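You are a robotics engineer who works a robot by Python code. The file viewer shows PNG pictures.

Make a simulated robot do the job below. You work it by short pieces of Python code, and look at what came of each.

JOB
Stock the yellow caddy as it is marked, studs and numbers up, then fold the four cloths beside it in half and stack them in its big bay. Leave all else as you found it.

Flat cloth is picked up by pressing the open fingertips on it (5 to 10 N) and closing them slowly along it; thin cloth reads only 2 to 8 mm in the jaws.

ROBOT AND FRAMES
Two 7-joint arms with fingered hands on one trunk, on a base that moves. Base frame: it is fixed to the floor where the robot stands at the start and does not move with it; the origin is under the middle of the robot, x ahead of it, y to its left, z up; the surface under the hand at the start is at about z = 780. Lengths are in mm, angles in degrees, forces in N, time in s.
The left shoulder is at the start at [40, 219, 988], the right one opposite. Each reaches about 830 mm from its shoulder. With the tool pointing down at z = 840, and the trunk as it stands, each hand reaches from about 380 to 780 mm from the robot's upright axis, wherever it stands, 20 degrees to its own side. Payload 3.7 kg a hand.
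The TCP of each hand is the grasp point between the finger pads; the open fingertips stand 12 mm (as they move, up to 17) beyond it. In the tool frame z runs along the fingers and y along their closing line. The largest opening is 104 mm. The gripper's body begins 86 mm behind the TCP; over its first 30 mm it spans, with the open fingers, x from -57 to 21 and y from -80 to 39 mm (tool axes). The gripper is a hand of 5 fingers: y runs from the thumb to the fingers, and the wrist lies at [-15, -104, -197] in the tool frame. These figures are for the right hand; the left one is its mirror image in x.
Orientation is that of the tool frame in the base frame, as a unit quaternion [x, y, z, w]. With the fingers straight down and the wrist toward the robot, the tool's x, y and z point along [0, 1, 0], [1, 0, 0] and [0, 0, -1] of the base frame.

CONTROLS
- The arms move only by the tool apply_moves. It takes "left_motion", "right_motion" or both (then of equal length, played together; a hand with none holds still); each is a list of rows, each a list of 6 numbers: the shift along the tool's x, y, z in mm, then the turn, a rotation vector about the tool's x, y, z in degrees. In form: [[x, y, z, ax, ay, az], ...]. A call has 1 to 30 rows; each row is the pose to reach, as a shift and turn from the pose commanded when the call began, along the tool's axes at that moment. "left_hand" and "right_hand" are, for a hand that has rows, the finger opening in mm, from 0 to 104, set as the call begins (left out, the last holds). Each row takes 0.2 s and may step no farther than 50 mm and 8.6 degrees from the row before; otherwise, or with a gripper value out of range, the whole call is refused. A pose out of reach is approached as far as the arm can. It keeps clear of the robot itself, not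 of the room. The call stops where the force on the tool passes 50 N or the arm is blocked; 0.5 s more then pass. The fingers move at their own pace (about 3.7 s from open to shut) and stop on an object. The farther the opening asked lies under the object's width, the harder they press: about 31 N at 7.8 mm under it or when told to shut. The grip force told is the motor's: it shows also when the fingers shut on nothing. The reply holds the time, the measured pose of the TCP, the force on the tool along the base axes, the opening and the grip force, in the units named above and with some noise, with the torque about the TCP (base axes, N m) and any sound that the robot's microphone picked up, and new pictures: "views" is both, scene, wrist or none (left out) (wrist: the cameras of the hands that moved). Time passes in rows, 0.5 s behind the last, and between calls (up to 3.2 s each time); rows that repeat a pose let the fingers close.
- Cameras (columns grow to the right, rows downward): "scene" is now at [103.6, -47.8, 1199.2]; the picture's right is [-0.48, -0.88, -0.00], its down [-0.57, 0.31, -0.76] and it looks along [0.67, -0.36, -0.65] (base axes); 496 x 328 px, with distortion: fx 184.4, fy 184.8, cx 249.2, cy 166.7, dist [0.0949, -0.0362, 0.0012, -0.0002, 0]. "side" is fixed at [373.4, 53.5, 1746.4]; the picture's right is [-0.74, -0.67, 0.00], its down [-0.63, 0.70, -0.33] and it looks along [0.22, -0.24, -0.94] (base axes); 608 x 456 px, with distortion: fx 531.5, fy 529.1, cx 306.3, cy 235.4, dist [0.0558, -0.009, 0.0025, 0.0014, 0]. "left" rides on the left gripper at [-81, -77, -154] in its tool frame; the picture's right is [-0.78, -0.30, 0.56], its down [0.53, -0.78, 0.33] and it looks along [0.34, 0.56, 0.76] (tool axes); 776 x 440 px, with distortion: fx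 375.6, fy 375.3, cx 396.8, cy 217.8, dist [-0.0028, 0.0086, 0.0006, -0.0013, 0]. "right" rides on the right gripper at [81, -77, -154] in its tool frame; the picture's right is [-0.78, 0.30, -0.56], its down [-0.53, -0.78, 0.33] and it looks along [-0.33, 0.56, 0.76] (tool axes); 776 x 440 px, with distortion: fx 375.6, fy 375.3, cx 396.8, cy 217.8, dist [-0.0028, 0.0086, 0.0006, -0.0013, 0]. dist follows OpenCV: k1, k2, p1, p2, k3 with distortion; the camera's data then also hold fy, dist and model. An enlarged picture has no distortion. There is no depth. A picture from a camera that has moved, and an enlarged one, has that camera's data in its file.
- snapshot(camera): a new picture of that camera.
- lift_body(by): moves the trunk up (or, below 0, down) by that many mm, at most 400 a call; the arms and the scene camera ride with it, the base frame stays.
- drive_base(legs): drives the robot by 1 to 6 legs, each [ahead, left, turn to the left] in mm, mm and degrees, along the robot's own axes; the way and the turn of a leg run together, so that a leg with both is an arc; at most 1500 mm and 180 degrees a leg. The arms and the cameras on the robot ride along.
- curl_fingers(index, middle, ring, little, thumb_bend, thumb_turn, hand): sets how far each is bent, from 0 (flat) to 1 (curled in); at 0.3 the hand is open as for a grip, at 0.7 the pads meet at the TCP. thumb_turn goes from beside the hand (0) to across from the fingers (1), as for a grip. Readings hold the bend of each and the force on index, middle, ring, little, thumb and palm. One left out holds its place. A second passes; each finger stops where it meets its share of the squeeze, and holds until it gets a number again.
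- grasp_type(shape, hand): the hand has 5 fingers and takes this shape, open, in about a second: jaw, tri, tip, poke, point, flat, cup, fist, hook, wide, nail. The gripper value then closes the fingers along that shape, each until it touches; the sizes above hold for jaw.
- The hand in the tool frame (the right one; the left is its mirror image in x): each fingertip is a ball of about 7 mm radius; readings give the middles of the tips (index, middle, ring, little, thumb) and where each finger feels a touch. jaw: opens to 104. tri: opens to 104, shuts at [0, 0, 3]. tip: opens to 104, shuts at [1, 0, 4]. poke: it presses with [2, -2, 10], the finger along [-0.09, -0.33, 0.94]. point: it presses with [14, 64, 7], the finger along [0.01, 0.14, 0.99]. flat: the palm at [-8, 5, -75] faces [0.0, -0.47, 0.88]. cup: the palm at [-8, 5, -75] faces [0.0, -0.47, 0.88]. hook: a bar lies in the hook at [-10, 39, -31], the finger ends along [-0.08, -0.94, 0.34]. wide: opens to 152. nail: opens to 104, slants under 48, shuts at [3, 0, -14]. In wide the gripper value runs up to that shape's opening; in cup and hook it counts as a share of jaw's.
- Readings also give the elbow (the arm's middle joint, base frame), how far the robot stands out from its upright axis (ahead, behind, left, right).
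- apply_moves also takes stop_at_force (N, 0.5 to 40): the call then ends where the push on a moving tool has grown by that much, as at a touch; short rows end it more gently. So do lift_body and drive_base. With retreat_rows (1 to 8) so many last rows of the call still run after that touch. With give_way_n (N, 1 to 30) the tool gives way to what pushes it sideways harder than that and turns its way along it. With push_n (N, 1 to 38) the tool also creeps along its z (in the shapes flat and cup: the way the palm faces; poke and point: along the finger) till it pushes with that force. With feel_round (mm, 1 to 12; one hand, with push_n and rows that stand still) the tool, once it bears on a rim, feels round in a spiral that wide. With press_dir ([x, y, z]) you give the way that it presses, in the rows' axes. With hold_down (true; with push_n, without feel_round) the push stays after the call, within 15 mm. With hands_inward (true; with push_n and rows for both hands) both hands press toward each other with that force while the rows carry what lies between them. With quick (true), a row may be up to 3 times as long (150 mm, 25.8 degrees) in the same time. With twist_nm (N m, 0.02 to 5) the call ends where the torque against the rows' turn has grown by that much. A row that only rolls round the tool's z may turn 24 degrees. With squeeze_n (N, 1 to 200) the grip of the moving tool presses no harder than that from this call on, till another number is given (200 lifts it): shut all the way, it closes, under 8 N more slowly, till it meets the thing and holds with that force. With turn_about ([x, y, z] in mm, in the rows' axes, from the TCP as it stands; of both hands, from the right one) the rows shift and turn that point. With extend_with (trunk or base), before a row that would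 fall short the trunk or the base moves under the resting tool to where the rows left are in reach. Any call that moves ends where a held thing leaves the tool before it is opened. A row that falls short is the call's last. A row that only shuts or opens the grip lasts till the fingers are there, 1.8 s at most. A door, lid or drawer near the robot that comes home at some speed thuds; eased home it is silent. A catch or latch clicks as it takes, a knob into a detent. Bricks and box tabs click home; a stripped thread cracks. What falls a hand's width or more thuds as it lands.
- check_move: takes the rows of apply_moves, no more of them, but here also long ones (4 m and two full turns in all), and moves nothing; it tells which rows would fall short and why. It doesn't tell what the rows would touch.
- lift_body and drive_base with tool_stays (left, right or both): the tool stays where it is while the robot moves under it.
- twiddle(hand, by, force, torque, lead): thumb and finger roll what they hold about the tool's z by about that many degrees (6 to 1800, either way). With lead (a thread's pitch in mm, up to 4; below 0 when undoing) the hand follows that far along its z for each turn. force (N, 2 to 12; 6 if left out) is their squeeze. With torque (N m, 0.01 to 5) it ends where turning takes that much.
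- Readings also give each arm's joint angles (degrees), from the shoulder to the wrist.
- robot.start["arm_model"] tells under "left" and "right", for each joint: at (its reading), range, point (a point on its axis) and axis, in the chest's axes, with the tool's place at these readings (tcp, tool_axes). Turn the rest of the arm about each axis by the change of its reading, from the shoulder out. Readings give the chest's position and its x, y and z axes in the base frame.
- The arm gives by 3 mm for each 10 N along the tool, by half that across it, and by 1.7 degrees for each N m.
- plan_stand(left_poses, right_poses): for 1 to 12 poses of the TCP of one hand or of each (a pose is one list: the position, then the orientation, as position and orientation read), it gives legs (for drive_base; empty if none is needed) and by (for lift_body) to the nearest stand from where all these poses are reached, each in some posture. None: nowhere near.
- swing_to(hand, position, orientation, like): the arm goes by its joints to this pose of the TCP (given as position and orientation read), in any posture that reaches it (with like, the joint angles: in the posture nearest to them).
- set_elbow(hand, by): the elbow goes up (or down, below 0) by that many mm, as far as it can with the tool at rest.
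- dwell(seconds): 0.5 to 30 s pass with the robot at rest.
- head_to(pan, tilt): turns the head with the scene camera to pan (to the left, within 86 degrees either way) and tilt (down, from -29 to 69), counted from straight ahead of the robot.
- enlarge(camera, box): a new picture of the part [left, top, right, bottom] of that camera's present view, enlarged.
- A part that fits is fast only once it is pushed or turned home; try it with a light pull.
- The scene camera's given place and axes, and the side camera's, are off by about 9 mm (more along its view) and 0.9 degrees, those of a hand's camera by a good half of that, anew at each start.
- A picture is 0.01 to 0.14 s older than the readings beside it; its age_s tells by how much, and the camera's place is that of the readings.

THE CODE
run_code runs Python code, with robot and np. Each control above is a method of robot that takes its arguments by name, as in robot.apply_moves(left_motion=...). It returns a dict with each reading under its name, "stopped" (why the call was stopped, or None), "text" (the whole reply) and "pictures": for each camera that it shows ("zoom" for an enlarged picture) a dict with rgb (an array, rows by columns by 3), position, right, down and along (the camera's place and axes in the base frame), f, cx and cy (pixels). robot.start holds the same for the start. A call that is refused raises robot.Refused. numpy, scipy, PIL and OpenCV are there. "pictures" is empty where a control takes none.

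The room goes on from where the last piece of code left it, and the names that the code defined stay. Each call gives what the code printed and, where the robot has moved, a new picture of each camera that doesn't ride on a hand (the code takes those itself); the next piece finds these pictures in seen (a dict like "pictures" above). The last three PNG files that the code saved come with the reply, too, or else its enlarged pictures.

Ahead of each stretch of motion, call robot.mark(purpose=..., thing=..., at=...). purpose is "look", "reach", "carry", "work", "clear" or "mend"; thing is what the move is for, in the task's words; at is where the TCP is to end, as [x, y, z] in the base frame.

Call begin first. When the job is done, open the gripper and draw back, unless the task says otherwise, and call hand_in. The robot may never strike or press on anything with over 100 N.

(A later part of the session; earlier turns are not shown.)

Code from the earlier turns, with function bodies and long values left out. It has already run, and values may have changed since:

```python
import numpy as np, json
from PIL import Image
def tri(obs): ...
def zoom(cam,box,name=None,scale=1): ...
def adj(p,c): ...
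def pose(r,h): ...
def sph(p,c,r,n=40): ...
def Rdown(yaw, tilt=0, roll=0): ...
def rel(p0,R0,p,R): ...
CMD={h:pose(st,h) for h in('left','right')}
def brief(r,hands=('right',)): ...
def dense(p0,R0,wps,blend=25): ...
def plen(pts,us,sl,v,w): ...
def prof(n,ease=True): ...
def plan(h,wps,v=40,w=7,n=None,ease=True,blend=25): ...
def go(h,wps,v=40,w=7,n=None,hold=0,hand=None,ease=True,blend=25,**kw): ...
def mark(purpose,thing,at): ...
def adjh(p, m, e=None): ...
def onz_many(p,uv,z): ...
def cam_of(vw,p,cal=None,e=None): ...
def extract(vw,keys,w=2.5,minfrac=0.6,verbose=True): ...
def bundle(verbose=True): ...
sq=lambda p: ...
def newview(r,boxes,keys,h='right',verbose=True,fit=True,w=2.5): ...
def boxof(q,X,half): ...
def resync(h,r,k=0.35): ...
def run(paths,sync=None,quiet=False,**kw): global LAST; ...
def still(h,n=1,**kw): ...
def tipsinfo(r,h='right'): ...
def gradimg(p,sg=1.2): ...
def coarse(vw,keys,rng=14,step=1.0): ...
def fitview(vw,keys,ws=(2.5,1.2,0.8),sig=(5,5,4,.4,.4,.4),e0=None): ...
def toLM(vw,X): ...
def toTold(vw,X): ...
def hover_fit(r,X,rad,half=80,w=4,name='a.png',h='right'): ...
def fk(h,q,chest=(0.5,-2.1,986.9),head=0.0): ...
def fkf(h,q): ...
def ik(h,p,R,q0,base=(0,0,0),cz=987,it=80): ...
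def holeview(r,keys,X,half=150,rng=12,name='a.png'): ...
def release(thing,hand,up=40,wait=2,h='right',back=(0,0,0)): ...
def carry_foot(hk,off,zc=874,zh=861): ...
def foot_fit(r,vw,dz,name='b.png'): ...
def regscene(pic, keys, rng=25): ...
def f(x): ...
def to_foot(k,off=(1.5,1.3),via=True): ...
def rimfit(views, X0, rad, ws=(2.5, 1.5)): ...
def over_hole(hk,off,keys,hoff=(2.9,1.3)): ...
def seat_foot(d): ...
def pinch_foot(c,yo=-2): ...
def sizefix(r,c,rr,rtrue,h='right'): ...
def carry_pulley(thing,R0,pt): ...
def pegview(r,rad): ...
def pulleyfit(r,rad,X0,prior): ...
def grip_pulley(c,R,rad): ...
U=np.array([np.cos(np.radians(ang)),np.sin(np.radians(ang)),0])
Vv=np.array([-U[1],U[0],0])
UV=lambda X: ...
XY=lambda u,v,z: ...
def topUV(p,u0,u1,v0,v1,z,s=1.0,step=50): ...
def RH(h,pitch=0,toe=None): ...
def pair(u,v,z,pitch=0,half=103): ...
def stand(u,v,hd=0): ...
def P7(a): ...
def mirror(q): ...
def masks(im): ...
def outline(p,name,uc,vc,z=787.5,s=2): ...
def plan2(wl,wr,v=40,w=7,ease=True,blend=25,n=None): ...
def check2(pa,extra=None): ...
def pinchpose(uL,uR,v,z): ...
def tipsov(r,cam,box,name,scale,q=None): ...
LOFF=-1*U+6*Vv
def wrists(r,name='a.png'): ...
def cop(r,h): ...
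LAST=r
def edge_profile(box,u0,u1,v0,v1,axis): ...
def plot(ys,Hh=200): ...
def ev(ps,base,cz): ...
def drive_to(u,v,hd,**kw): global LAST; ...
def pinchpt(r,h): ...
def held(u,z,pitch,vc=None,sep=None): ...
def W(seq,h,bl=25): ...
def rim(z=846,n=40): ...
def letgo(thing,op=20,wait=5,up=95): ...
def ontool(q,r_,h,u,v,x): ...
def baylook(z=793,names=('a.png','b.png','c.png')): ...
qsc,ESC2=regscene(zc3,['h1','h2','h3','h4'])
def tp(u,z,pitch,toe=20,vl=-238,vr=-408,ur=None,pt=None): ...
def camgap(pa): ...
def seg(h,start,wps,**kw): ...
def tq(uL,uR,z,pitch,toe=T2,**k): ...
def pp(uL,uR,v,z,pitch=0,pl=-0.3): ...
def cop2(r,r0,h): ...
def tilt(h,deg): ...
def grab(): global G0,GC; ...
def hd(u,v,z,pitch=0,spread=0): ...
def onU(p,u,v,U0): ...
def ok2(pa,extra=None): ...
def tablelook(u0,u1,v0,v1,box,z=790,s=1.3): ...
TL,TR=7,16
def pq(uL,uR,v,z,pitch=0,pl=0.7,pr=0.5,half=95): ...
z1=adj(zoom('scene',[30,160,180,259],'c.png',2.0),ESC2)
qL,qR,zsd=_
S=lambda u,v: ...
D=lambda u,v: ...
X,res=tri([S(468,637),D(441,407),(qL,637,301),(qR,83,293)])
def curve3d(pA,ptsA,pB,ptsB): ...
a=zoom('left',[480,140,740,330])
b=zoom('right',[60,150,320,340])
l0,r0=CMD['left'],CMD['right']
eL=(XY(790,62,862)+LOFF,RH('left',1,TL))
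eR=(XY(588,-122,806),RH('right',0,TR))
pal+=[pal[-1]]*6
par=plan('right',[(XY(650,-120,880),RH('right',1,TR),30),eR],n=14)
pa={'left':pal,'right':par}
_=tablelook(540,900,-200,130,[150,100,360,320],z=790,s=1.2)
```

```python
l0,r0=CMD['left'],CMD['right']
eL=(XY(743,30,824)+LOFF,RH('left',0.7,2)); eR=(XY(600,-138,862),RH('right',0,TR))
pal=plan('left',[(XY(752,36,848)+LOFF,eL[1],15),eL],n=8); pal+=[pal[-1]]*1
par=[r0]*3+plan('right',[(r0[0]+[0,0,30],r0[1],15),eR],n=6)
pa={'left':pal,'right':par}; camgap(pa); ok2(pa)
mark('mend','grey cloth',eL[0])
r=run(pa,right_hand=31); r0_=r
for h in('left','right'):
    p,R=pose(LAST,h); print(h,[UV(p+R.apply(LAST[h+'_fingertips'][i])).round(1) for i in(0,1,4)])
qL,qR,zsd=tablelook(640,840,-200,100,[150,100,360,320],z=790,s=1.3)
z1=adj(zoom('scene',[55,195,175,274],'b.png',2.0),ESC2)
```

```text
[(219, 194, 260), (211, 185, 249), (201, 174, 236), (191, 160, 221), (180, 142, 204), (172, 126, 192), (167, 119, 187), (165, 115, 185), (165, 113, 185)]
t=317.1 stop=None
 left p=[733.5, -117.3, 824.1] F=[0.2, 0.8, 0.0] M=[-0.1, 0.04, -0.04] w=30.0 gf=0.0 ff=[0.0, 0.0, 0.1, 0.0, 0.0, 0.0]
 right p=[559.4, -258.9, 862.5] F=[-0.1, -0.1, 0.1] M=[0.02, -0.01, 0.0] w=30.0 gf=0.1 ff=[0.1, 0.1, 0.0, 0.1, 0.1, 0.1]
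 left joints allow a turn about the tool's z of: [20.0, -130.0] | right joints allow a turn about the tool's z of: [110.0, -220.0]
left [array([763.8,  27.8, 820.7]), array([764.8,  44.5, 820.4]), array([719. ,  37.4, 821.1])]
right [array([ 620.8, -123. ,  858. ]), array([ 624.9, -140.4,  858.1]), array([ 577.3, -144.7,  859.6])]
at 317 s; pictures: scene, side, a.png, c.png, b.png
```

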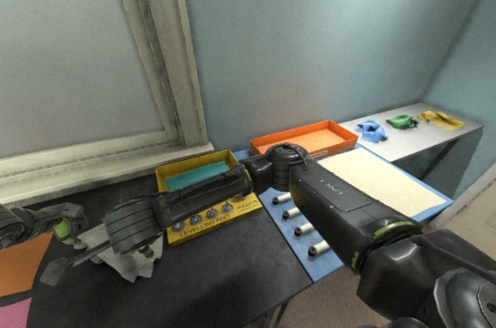

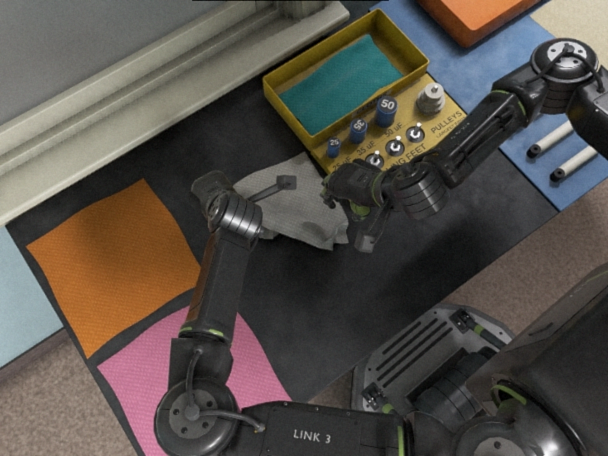

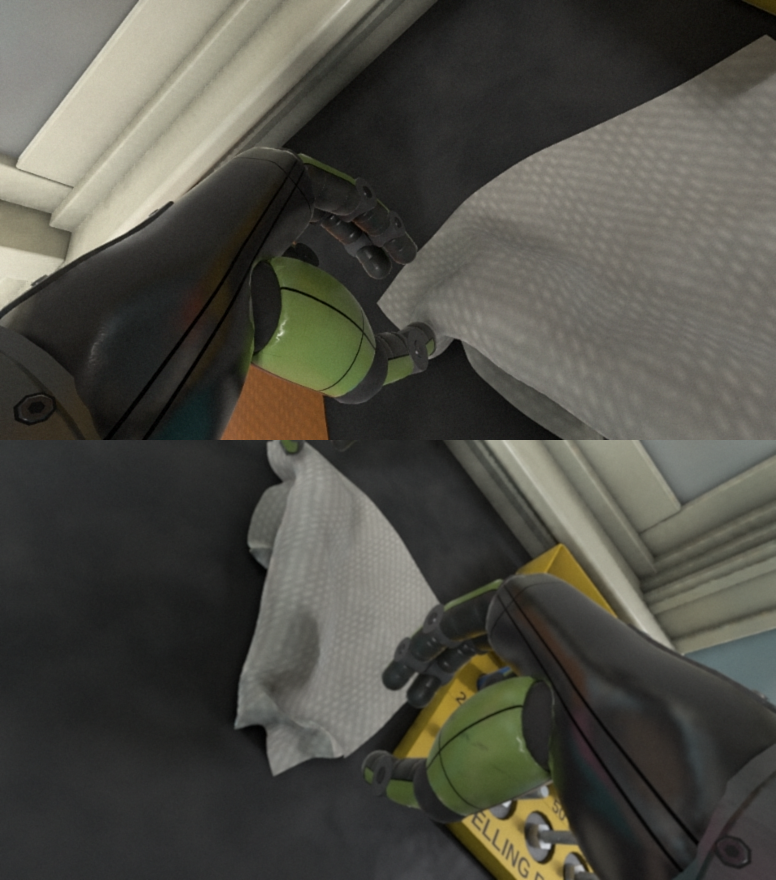

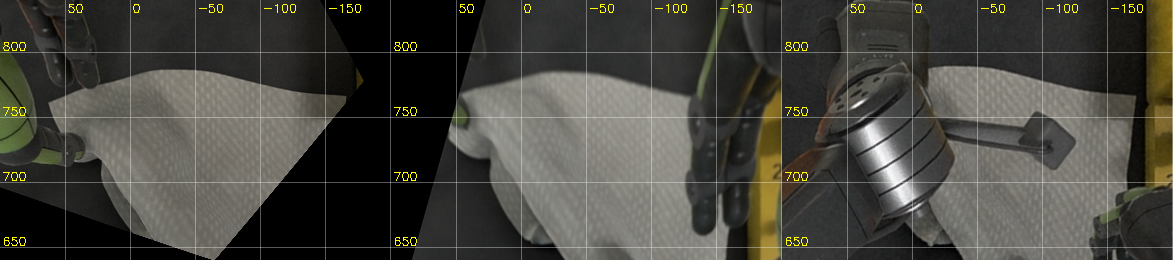

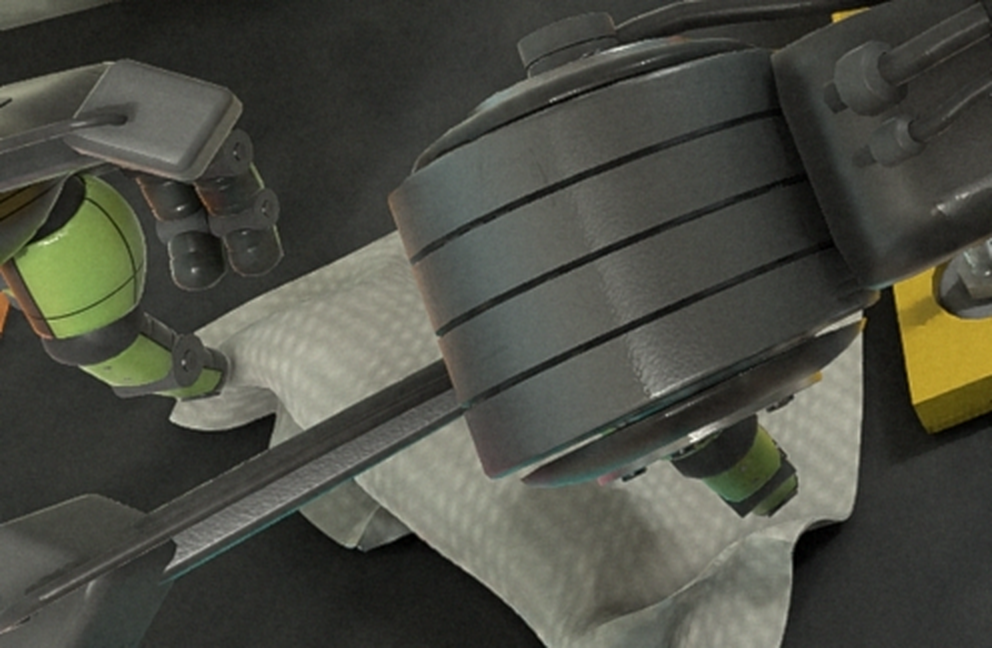

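```python
gL=(XY(746,27,799)+LOFF,RH('left',0.7,2))
mark('mend','grey cloth',gL[0])
r=run({'left':seg('left',CMD['left'],[gL],n=4)+[gL]*4},push_n=4.5); cop2(r,r0_,'left')
F=np.array(r['left_ft_force'])-r0_['left_ft_force']
a=zoom('left',[300,180,560,400],'a.png')
```

```text
t=319.1 stop=None
 left p=[735.9, -122.3, 794.3] F=[-0.6, 0.3, 4.7] M=[-0.03, 0.12, 0.0] w=32.0 gf=0.2 ff=[0.0, 0.0, 0.1, 0.0, 0.0, 0.1]
 left joints allow a turn about the tool's z of: [20.0, -120.0]
left F [-0.7 -0.7  4.7] cop u,v [-18.  13.] tips [[767.3, 22.5, 790.9], [768.2, 40.0, 790.5], [721.4, 33.5, 790.9]]
at 319 s; pictures: scene, side, a.png
```

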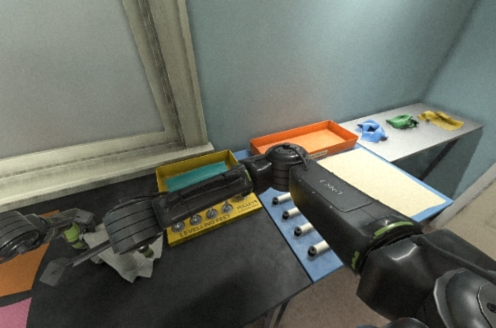

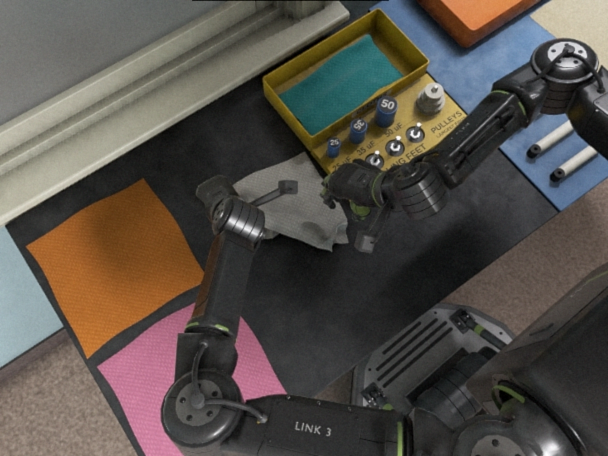

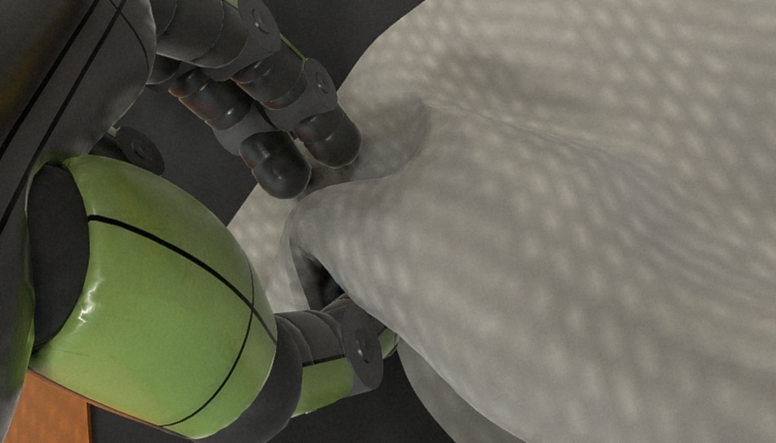

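```python
r=run({'left':[CMD['left']]*8},left_hand=0,squeeze_n=18,push_n=4); tipsinfo(r,'left')
a=zoom('left',[300,150,600,400],'a.png')
z1=adj(zoom('scene',[55,205,135,258],'b.png',2.0),ESC2)
```

```text
t=322.6 stop=None
 left p=[736.0, -122.1, 793.9] F=[-0.3, 0.0, 3.2] M=[-0.03, 0.09, 0.0] w=0.0 gf=18.3 ff=[0.0, 0.0, 0.0, 0.0, 0.0, 0.0]
 left joints allow a turn about the tool's z of: [20.0, -120.0]
  tips [[-11.4, 1.2, 4.3], [9.3, 8.3, 3.4], [3.4, -5.2, 3.3]]
at 323 s; pictures: scene, side, a.png, b.png
```

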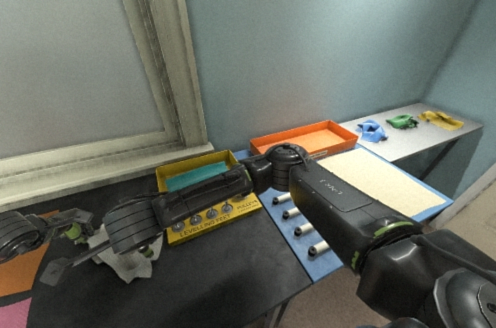

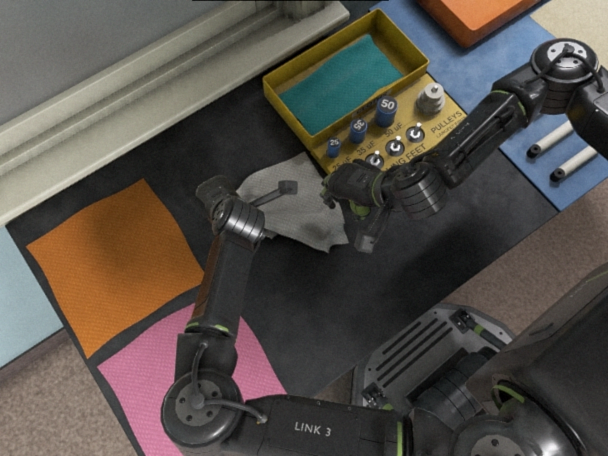

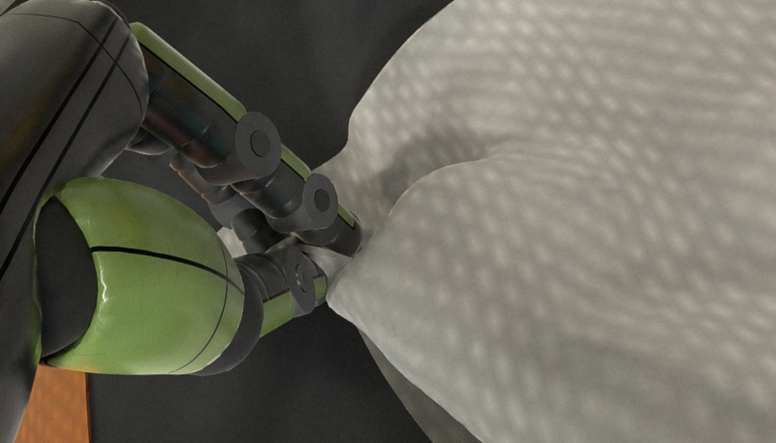

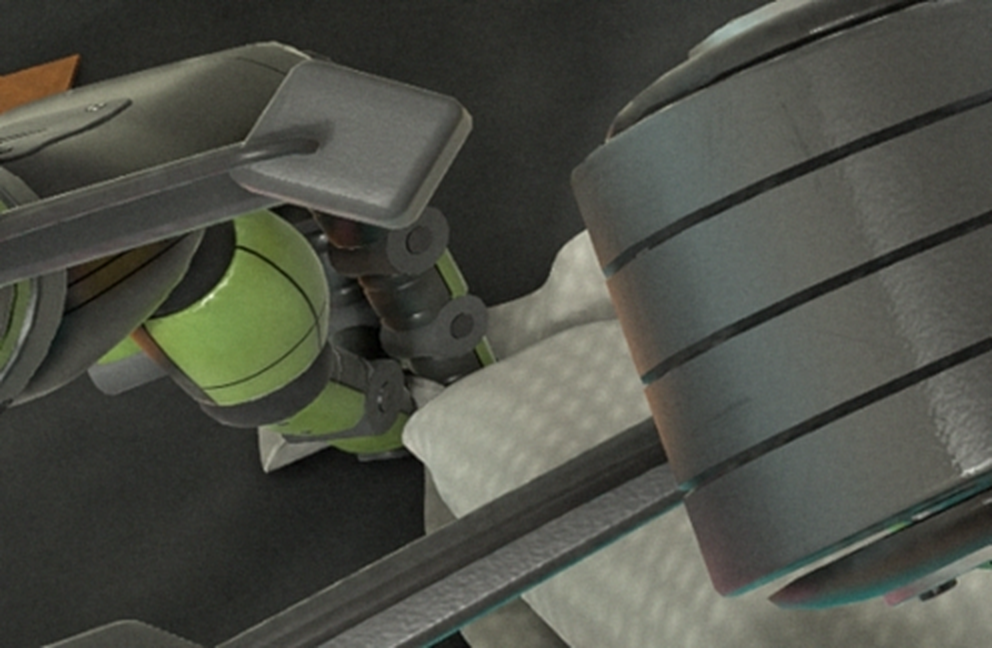

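```python
l0,r0=CMD['left'],CMD['right']
eL=(XY(752,76,826)+LOFF,RH('left',0.7,7)); eR=(XY(730,-112,845),RH('right',0.5,TR))
pal=plan('left',[(l0[0]+[0,0,18]+6*Vv,l0[1],10),eL],n=7); pal+=[pal[-1]]*3
par=[r0]*2+plan('right',[(XY(690,-125,866),eR[1],25),eR],n=8)
pa={'left':pal,'right':par}; camgap(pa); ok2(pa)
mark('mend','grey cloth',eR[0])
r=run(pa); tipsinfo(r,'left')
qL,qR,zsd=tablelook(640,840,-200,130,[150,100,360,320],z=790,s=1.2)
z1=adj(zoom('scene',[45,190,175,276],'b.png',2.0),ESC2)
```

```text
[(174, 100, 187), (172, 107, 189), (164, 115, 191), (151, 122, 190), (136, 131, 188), (122, 139, 185), (106, 147, 178), (87, 148, 168), (75, 146, 163), (69, 145, 160)]
t=325.1 stop=None
 left p=[751.3, -73.7, 824.3] F=[0.3, 0.1, -0.1] M=[-0.03, 0.04, -0.01] w=0.0 gf=17.9 ff=[0.0, 0.0, 0.0, 0.0, 0.0, 0.0]
 right p=[691.3, -260.4, 844.9] F=[-0.5, 0.2, 0.4] M=[-0.04, -0.04, -0.03] w=30.0 gf=0.1 ff=[0.0, 0.0, 0.1, 0.0, 0.0, 0.0]
 left joints allow a turn about the tool's z of: [10.0, -130.0] | right joints allow a turn about the tool's z of: [60.0, -90.0]
  tips [[-11.4, 1.2, 4.3], [9.3, 8.3, 3.4], [2.6, -4.1, 3.2]]
at 325 s; pictures: scene, side, a.png, c.png, b.png
```

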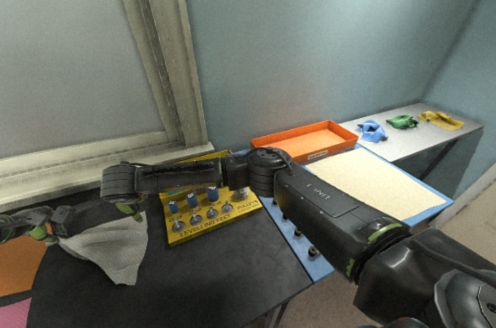

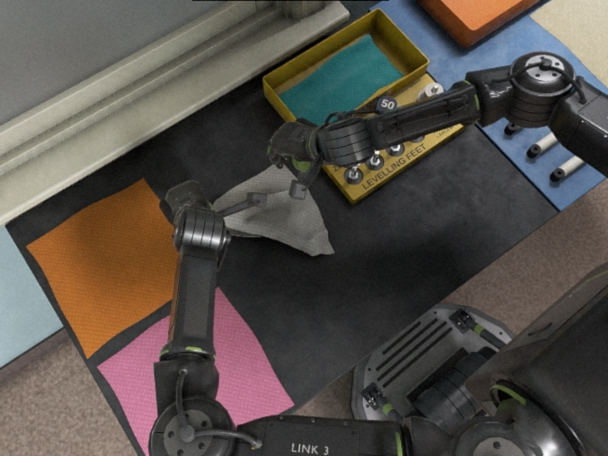

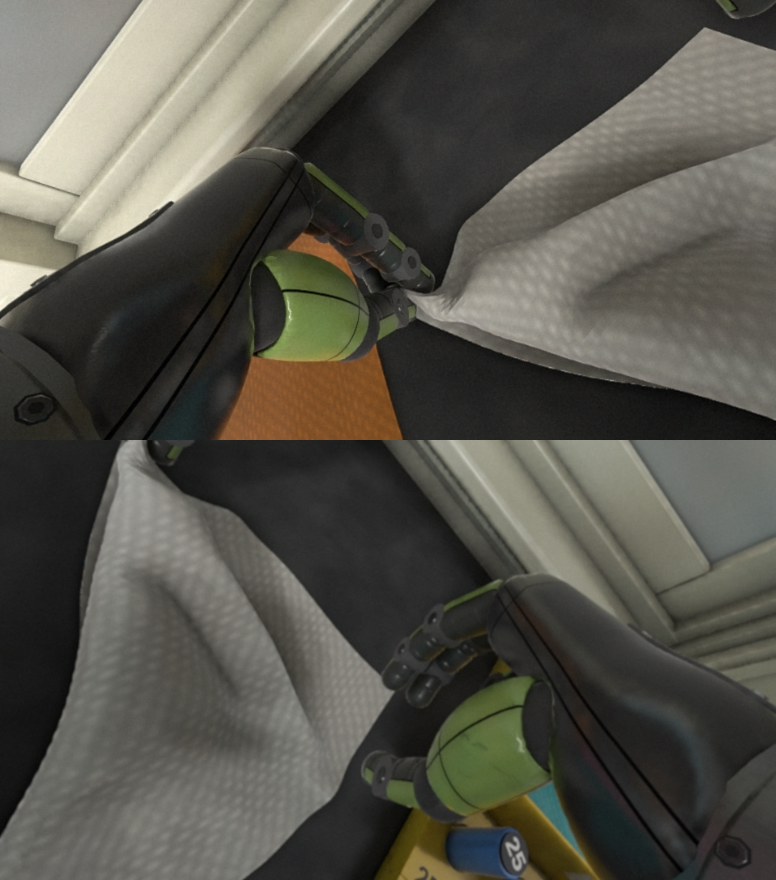

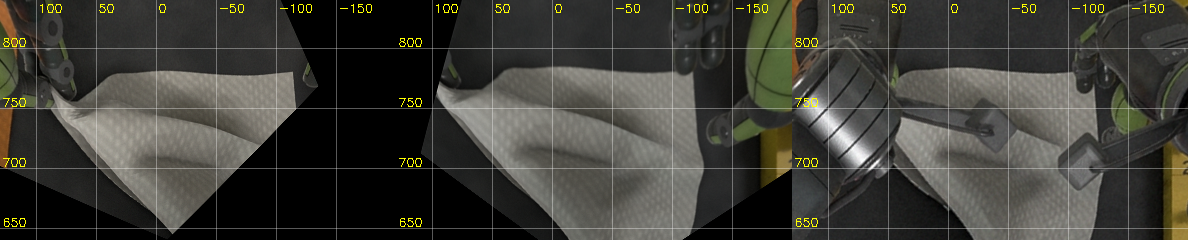

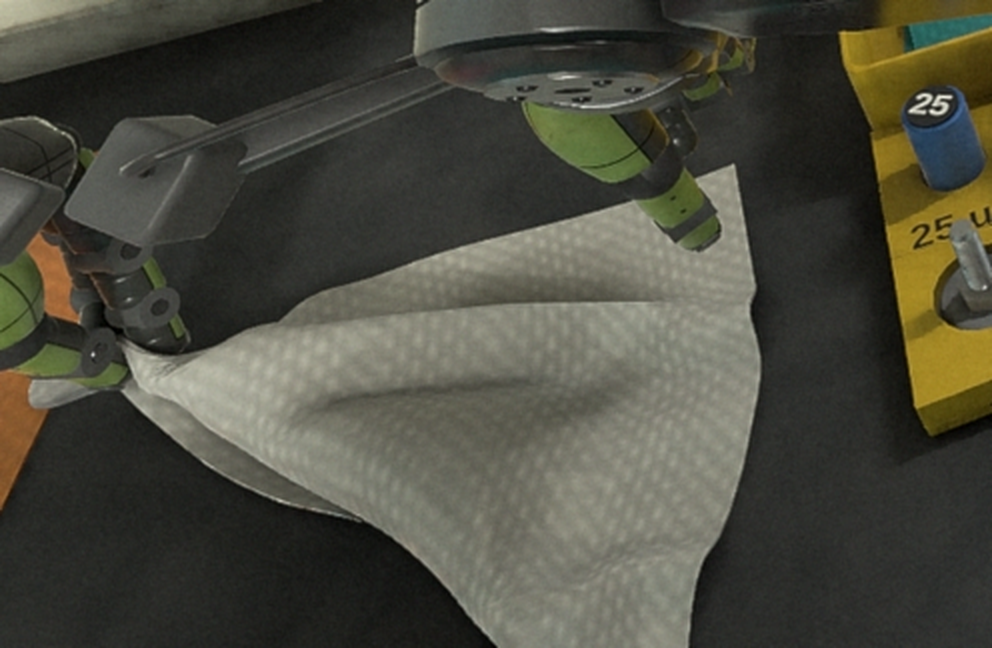

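```python
r0_=LAST
gR=(XY(749,-88,799)+[1.2,1.5,0],RH('right',0.8,27))
par=plan('right',[(gR[0]+[0,0,22],gR[1],12),gR],n=7)
camgap({'left':[CMD['left']]*7,'right':par}); ok2({'right':par})
mark('mend','grey cloth',gR[0])
r=run({'right':par})
r=run({'right':[CMD['right']]*4},push_n=4.5); cop2(r,r0_,'right')
a=zoom('right',[240,180,500,400],'a.png')
```

```text
[(68, 144, 160), (65, 142, 159), (62, 139, 159), (59, 137, 159), (58, 137, 160), (61, 139, 160), (63, 140, 160)]
t=326.9 stop=None
 right p=[716.2, -238.1, 798.9] F=[-0.2, 0.1, 0.5] M=[-0.03, 0.01, -0.01] w=30.0 gf=0.0 ff=[0.1, 0.0, 0.0, 0.0, 0.0, 0.0]
 right joints allow a turn about the tool's z of: [50.0, -60.0]
t=328.0 stop=None
 right p=[716.6, -238.7, 795.0] F=[-0.4, -0.6, 4.2] M=[-0.03, -0.05, -0.03] w=32.3 gf=0.1 ff=[0.0, 0.0, 0.1, 0.1, 0.0, 0.0]
 right joints allow a turn about the tool's z of: [50.0, -60.0]
right F [ 0.3 -0.8  3.8] cop u,v [1. 5.] tips [[766.1, -68.6, 791.0], [774.7, -84.8, 792.4], [728.6, -96.7, 791.8]]
at 328 s; pictures: scene, side, a.png
```

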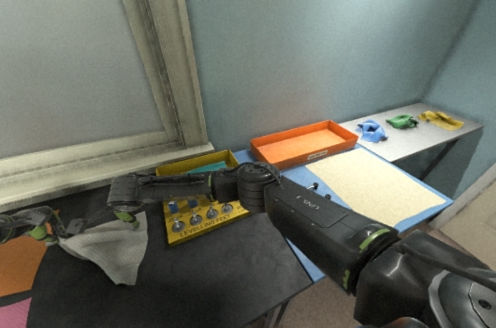

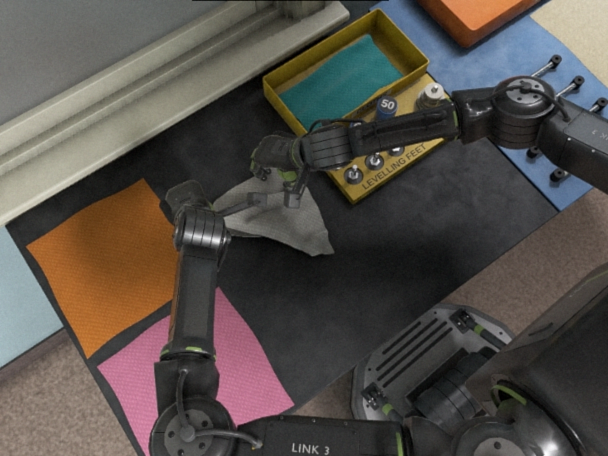

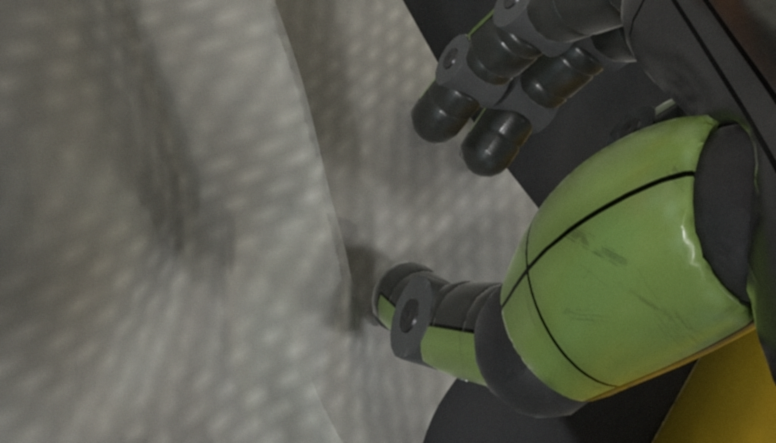

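```python
r=run({'right':[CMD['right']]*8},right_hand=0,squeeze_n=18,push_n=4); tipsinfo(r,'right')
a=zoom('right',[200,150,500,400],'a.png')
z1=adj(zoom('scene',[45,190,175,276],'b.png',2.0),ESC2)
```

```text
t=332.1 stop=None
 right p=[715.4, -238.1, 794.6] F=[-2.5, 0.3, 3.4] M=[-0.01, -0.04, -0.01] w=0.0 gf=18.2 ff=[0.0, 0.0, 0.0, 0.1, 0.0, 0.1]
 right joints allow a turn about the tool's z of: [50.0, -60.0]
  tips [[9.1, 1.6, 3.8], [-9.0, -2.7, 3.6], [1.3, -2.4, 3.3]]
at 332 s; pictures: scene, side, a.png, b.png
```

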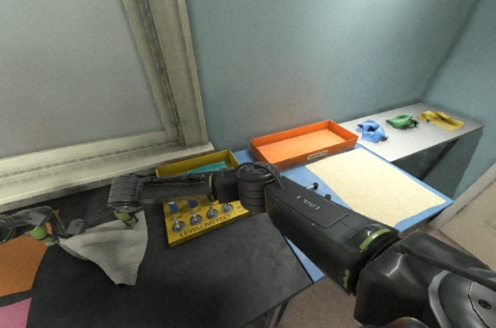

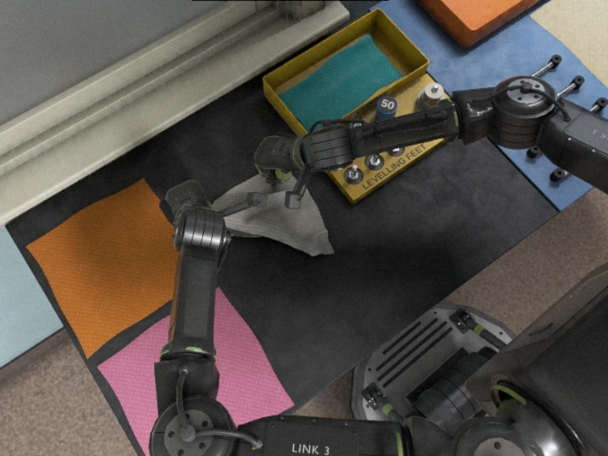

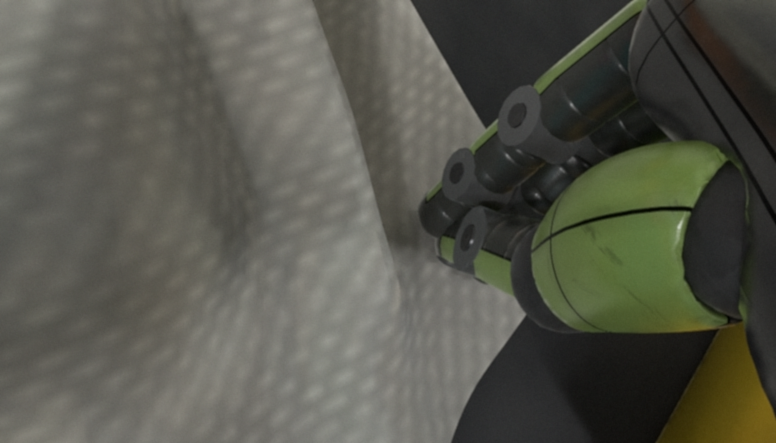

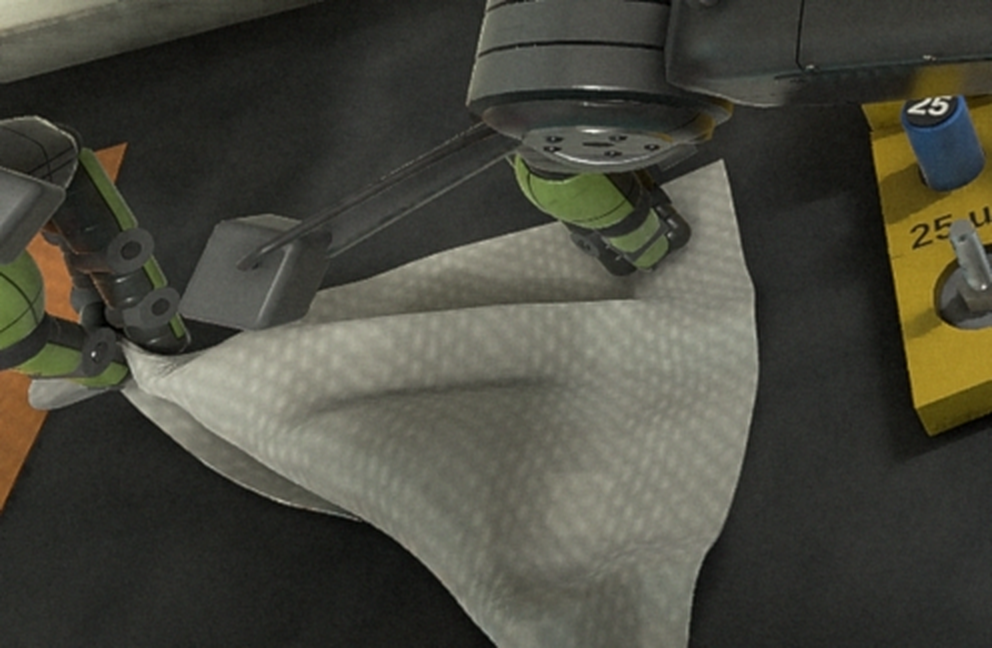

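```python
l0,r0=CMD['left'],CMD['right']
eL=(XY(752,73,852)+LOFF,RH('left',0.7,9)); eR=(XY(738,-86,822)+[1.2,1.5,0],RH('right',0.8,25))
pal=[l0]*3+plan('left',[eL],n=6)
par=plan('right',[(r0[0]+[0,0,22],r0[1],10),eR],n=5); par+=[par[-1]]*4
pa={'left':pal,'right':par}; camgap(pa); ok2(pa)
mark('mend','grey cloth',eR[0])
r=run(pa,right_hand=58); r0_=r
for h in('right',):
    p,R=pose(LAST,h); print(h,[UV(p+R.apply(LAST[h+'_fingertips'][i])).round(1) for i in(0,1,4)])
qL,qR,zsd=tablelook(640,840,-200,130,[150,100,360,320],z=790,s=1.2)
z1=adj(zoom('scene',[45,190,175,276],'b.png',2.0),ESC2)
```

```text
[(62, 139, 160), (59, 137, 159), (57, 134, 159), (56, 131, 156), (57, 129, 156), (58, 131, 159), (60, 133, 159), (62, 134, 159), (63, 135, 159)]
t=334.5 stop=None
 left p=[752.0, -77.1, 851.6] F=[0.2, 0.1, -0.3] M=[-0.03, 0.02, -0.01] w=0.0 gf=18.1 ff=[0.1, 0.0, 0.0, 0.0, 0.0, 0.0]
 right p=[706.3, -234.7, 821.0] F=[-0.1, 0.0, 0.0] M=[0.01, -0.02, 0.01] w=58.1 gf=0.0 ff=[0.1, 0.0, 0.1, 0.1, 0.0, 0.1]
 left joints allow a turn about the tool's z of: [10.0, -130.0] | right joints allow a turn about the tool's z of: [60.0, -70.0]
right [array([768.1, -61.1, 817.3]), array([775.6, -77. , 817.7]), array([705.9, -99.6, 817.5])]
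at 335 s; pictures: scene, side, a.png, c.png, b.png
```

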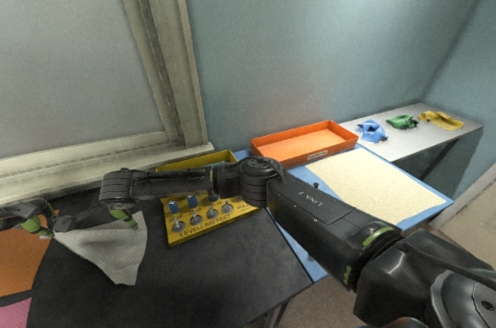

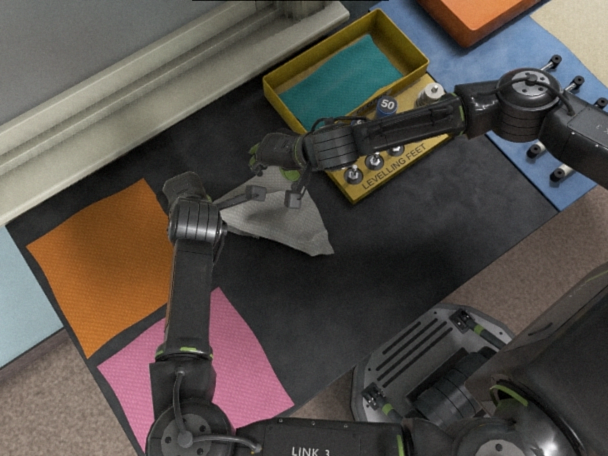

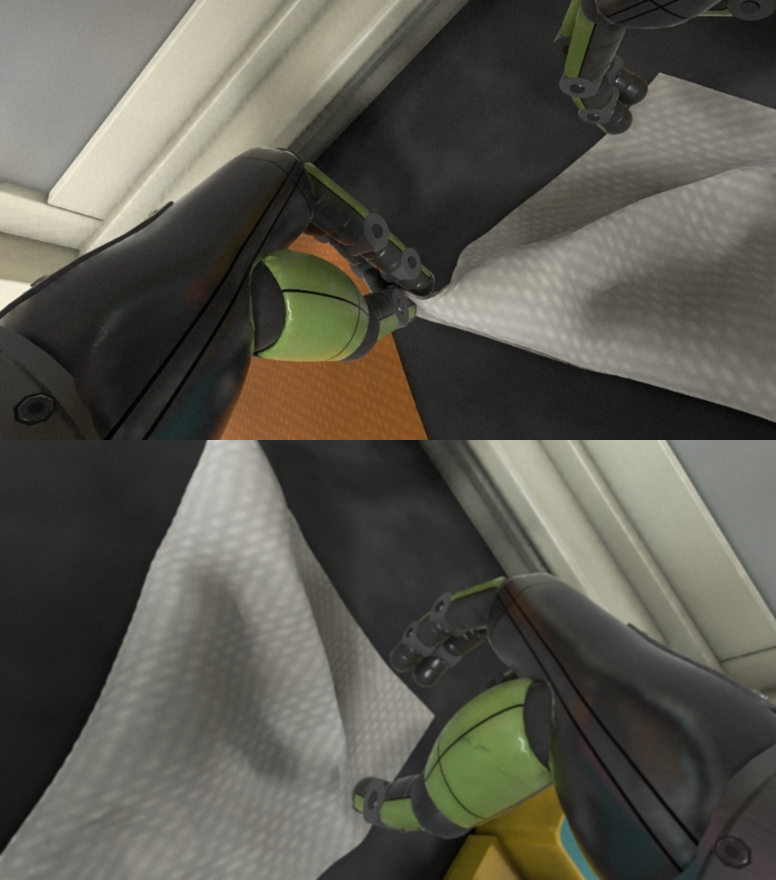

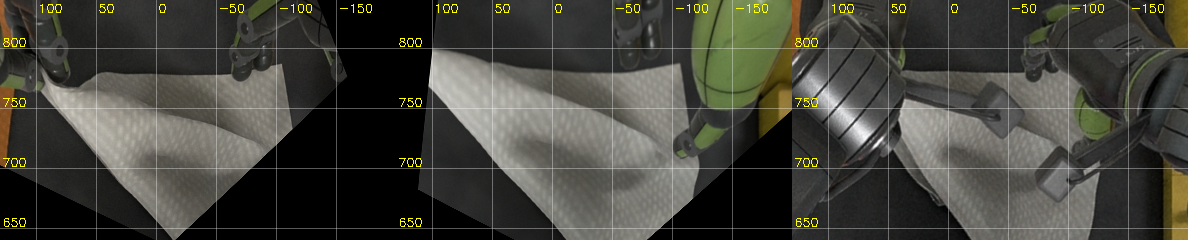

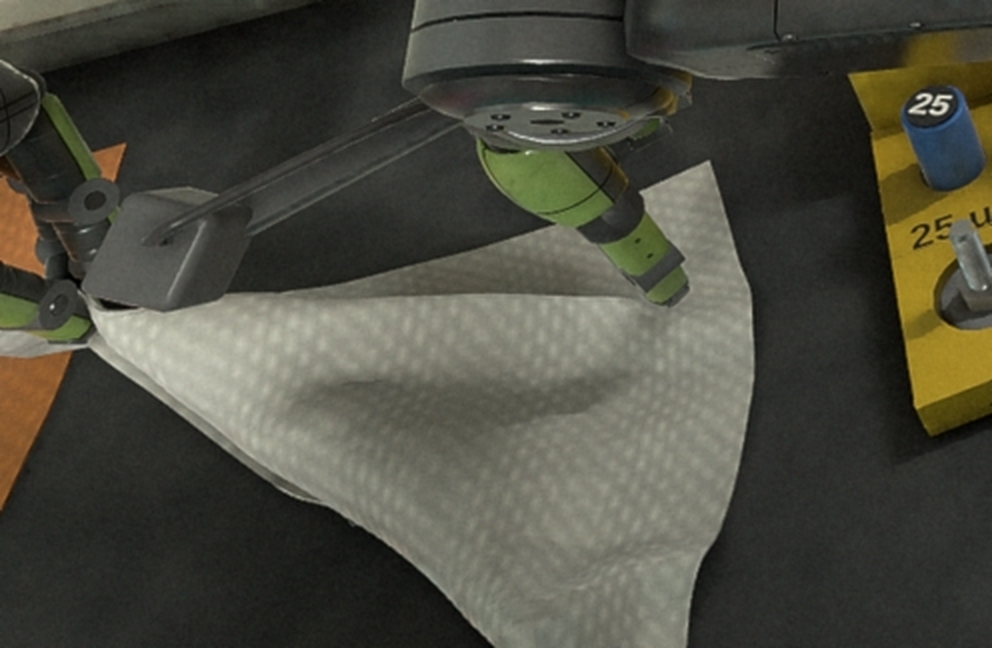

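```python
gR=(XY(743,-84,799)+[1.2,1.5,0],RH('right',0.5,25))
mark('mend','grey cloth',gR[0])
r=run({'right':seg('right',CMD['right'],[gR],n=4)+[gR]*4},push_n=4); cop2(r,r0_,'right')
p,R=CMD['right']; e=(p+R.apply([0,-16,0]),R)
r=run({'right':[(p+(e[0]-p)*min(1,(i+1)/9),R) for i in range(12)]},right_hand=0,squeeze_n=18,push_n=3.5); tipsinfo(r,'right')
a=zoom('right',[200,150,500,400],'a.png')
z1=adj(zoom('scene',[45,190,175,276],'b.png',2.0),ESC2)
```

```text
t=336.5 stop=None
 right p=[711.7, -233.6, 794.7] F=[-0.5, 0.7, 2.7] M=[-0.02, -0.07, 0.0] w=56.8 gf=0.0 ff=[0.0, 0.0, 0.0, 0.0, 0.0, 0.1]
 right joints allow a turn about the tool's z of: [50.0, -60.0]
right F [-0.5  0.6  2.7] cop u,v [ 23. -10.] tips [[773.1, -58.8, 790.9], [780.1, -74.7, 791.8], [710.6, -98.0, 792.5]]
t=339.4 stop=None
 right p=[696.2, -237.9, 795.7] F=[0.3, 0.6, 4.0] M=[-0.06, 0.02, -0.01] w=11.6 gf=0.0 ff=[0.0, 0.0, 0.0, 0.0, 0.0, 0.0]
 right joints allow a turn about the tool's z of: [60.0, -70.0]
  tips [[8.9, 26.3, 4.7], [-7.6, 9.2, 5.3], [0.2, -10.0, 3.5]]
at 340 s; pictures: scene, side, a.png, b.png
```

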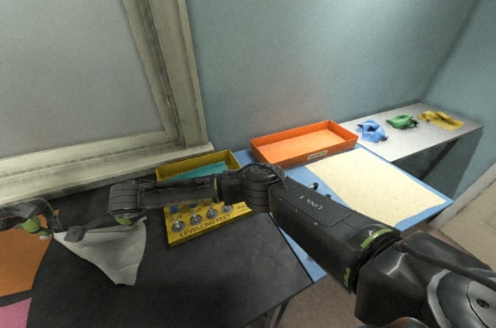

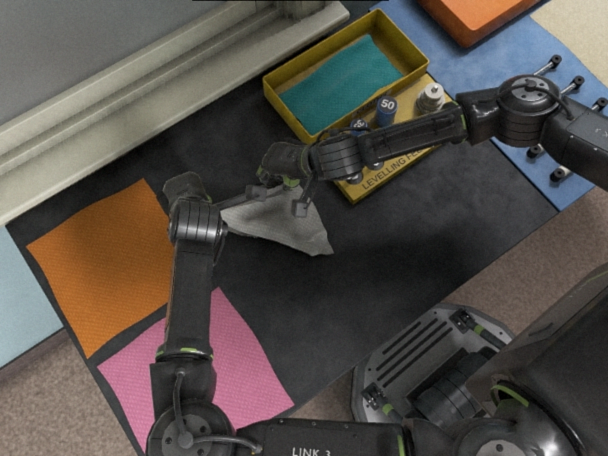

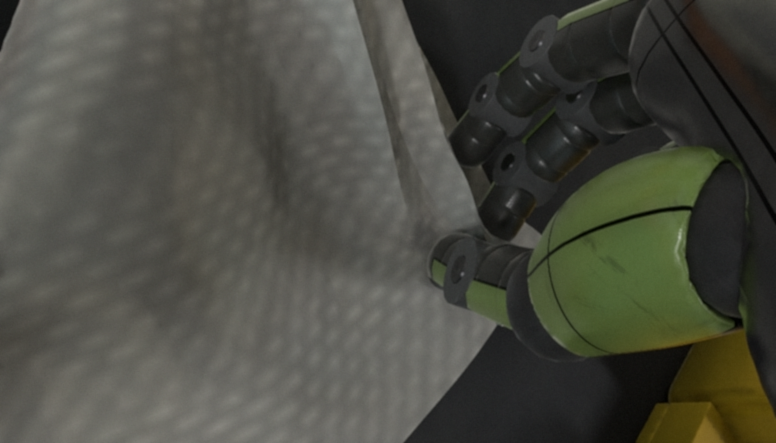

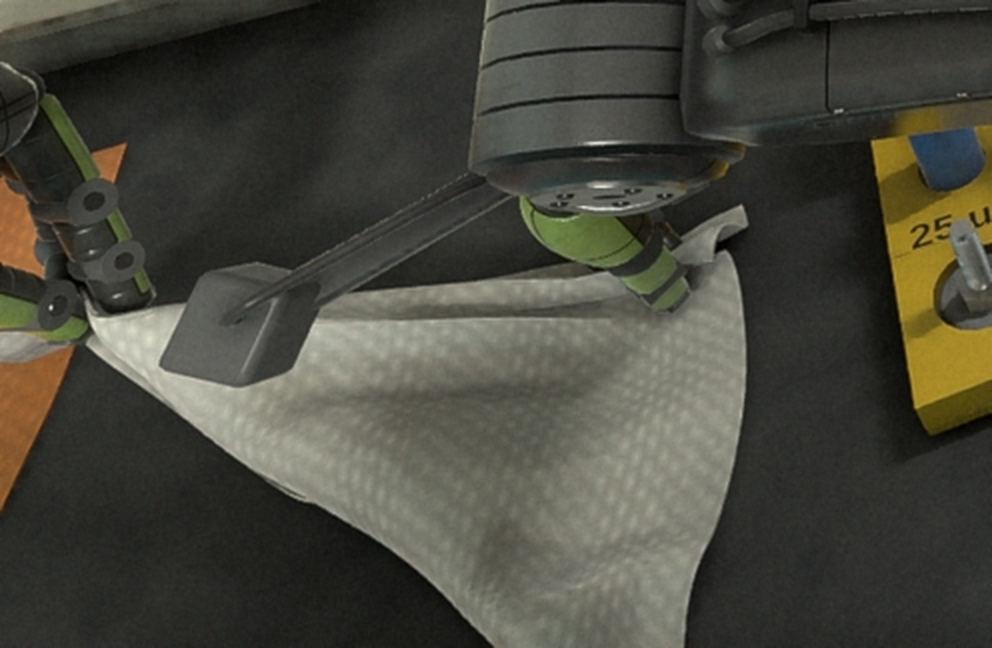

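```python
r=run({'right':[CMD['right']]*6},right_hand=0,push_n=2); tipsinfo(r,'right')
a=zoom('right',[200,150,500,400],'a.png')
```

```text
t=341.5 stop=None
 right p=[695.7, -238.1, 795.2] F=[-0.3, 1.2, 1.0] M=[-0.06, -0.03, -0.03] w=5.6 gf=17.8 ff=[0.1, 0.1, 0.0, 0.0, 0.0, 0.0]
 right joints allow a turn about the tool's z of: [60.0, -70.0]
  tips [[7.7, 21.7, 2.9], [-11.1, 2.1, 1.6], [4.6, 5.5, -0.8]]
at 342 s; pictures: scene, side, a.png
```

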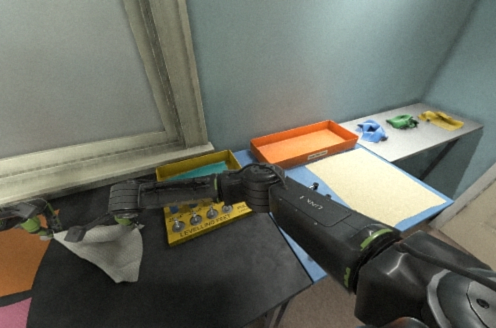

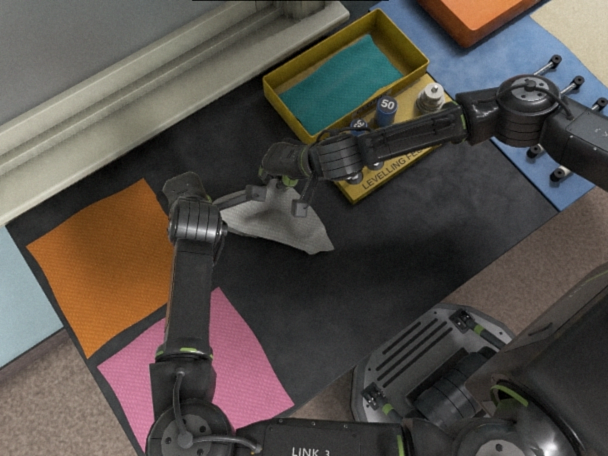

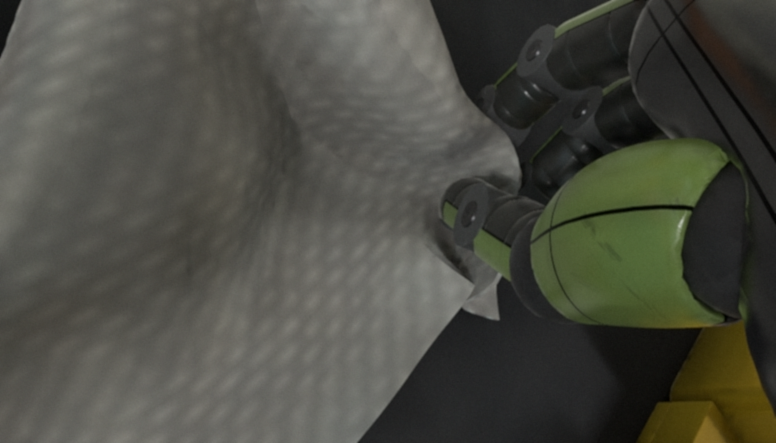

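```python
l0,r0=CMD['left'],CMD['right']
def two(u,z,pitch,vl,vr,tl,tr,du=0):
    return {'left':(XY(u+du/2,vl,z)+LOFF,RH('left',pitch,tl)),'right':(XY(u-du/2,vr,z)+[1.2,1.5,0],RH('right',pitch,tr))}
a=two(745,880,3,74,-91,12,25,8); b=two(750,1010,10,74,-92,16,24)
pal=plan('left',[(l0[0]+[0,0,3],l0[1],2),(a['left'][0],a['left'][1],20),b['left']],n=14)
pal=[l0]*3+plan('left',[(a['left'][0],a['left'][1],20),b['left']],n=13)
par=plan('right',[(r0[0]+[0,0,40],r0[1],20),(a['right'][0],a['right'][1],20),b['right']],n=16)
pa={'left':pal,'right':par}; camgap(pa); ok2(pa)
mark('mend','grey cloth',b['right'][0])
r=run(pa,views='wrist'); tipsinfo(r,'left'); tipsinfo(r,'right'); wrists(r)
z1=adj(zoom('scene',[0,130,210,269],'b.png',2.0),ESC2)
```

```text
[(82, 145, 172), (75, 140, 170), (69, 135, 168), (65, 135, 165), (63, 138, 165), (62, 142, 163), (62, 144, 162), (62, 145, 162), (62, 146, 162), (62, 147, 162), (62, 148, 162), (63, 150, 162), (63, 151, 162), (64, 152, 161), (64, 153, 161), (64, 153, 161)]
t=345.1 stop=None
 left p=[748.7, -75.8, 1010.3] F=[0.2, 0.1, -0.2] M=[-0.04, 0.03, -0.02] w=0.0 gf=18.4 ff=[0.1, 0.0, 0.0, 0.0, 0.0, 0.1]
 right p=[717.2, -242.1, 1009.2] F=[-0.3, 0.3, 0.1] M=[-0.03, -0.02, -0.02] w=5.6 gf=18.0 ff=[0.0, 0.0, 0.0, 0.0, 0.0, 0.1]
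 left joints allow a turn about the tool's z of: [0.0, -160.0] | right joints allow a turn about the tool's z of: [60.0, -80.0]
  tips [[-11.4, 1.2, 4.3], [9.3, 8.3, 3.4], [2.6, -4.1, 3.2]]
  tips [[7.7, 21.7, 2.9], [-11.1, 2.1, 1.6], [4.6, 5.5, -0.8]]
at 346 s; pictures: scene, side, a.png, b.png
```

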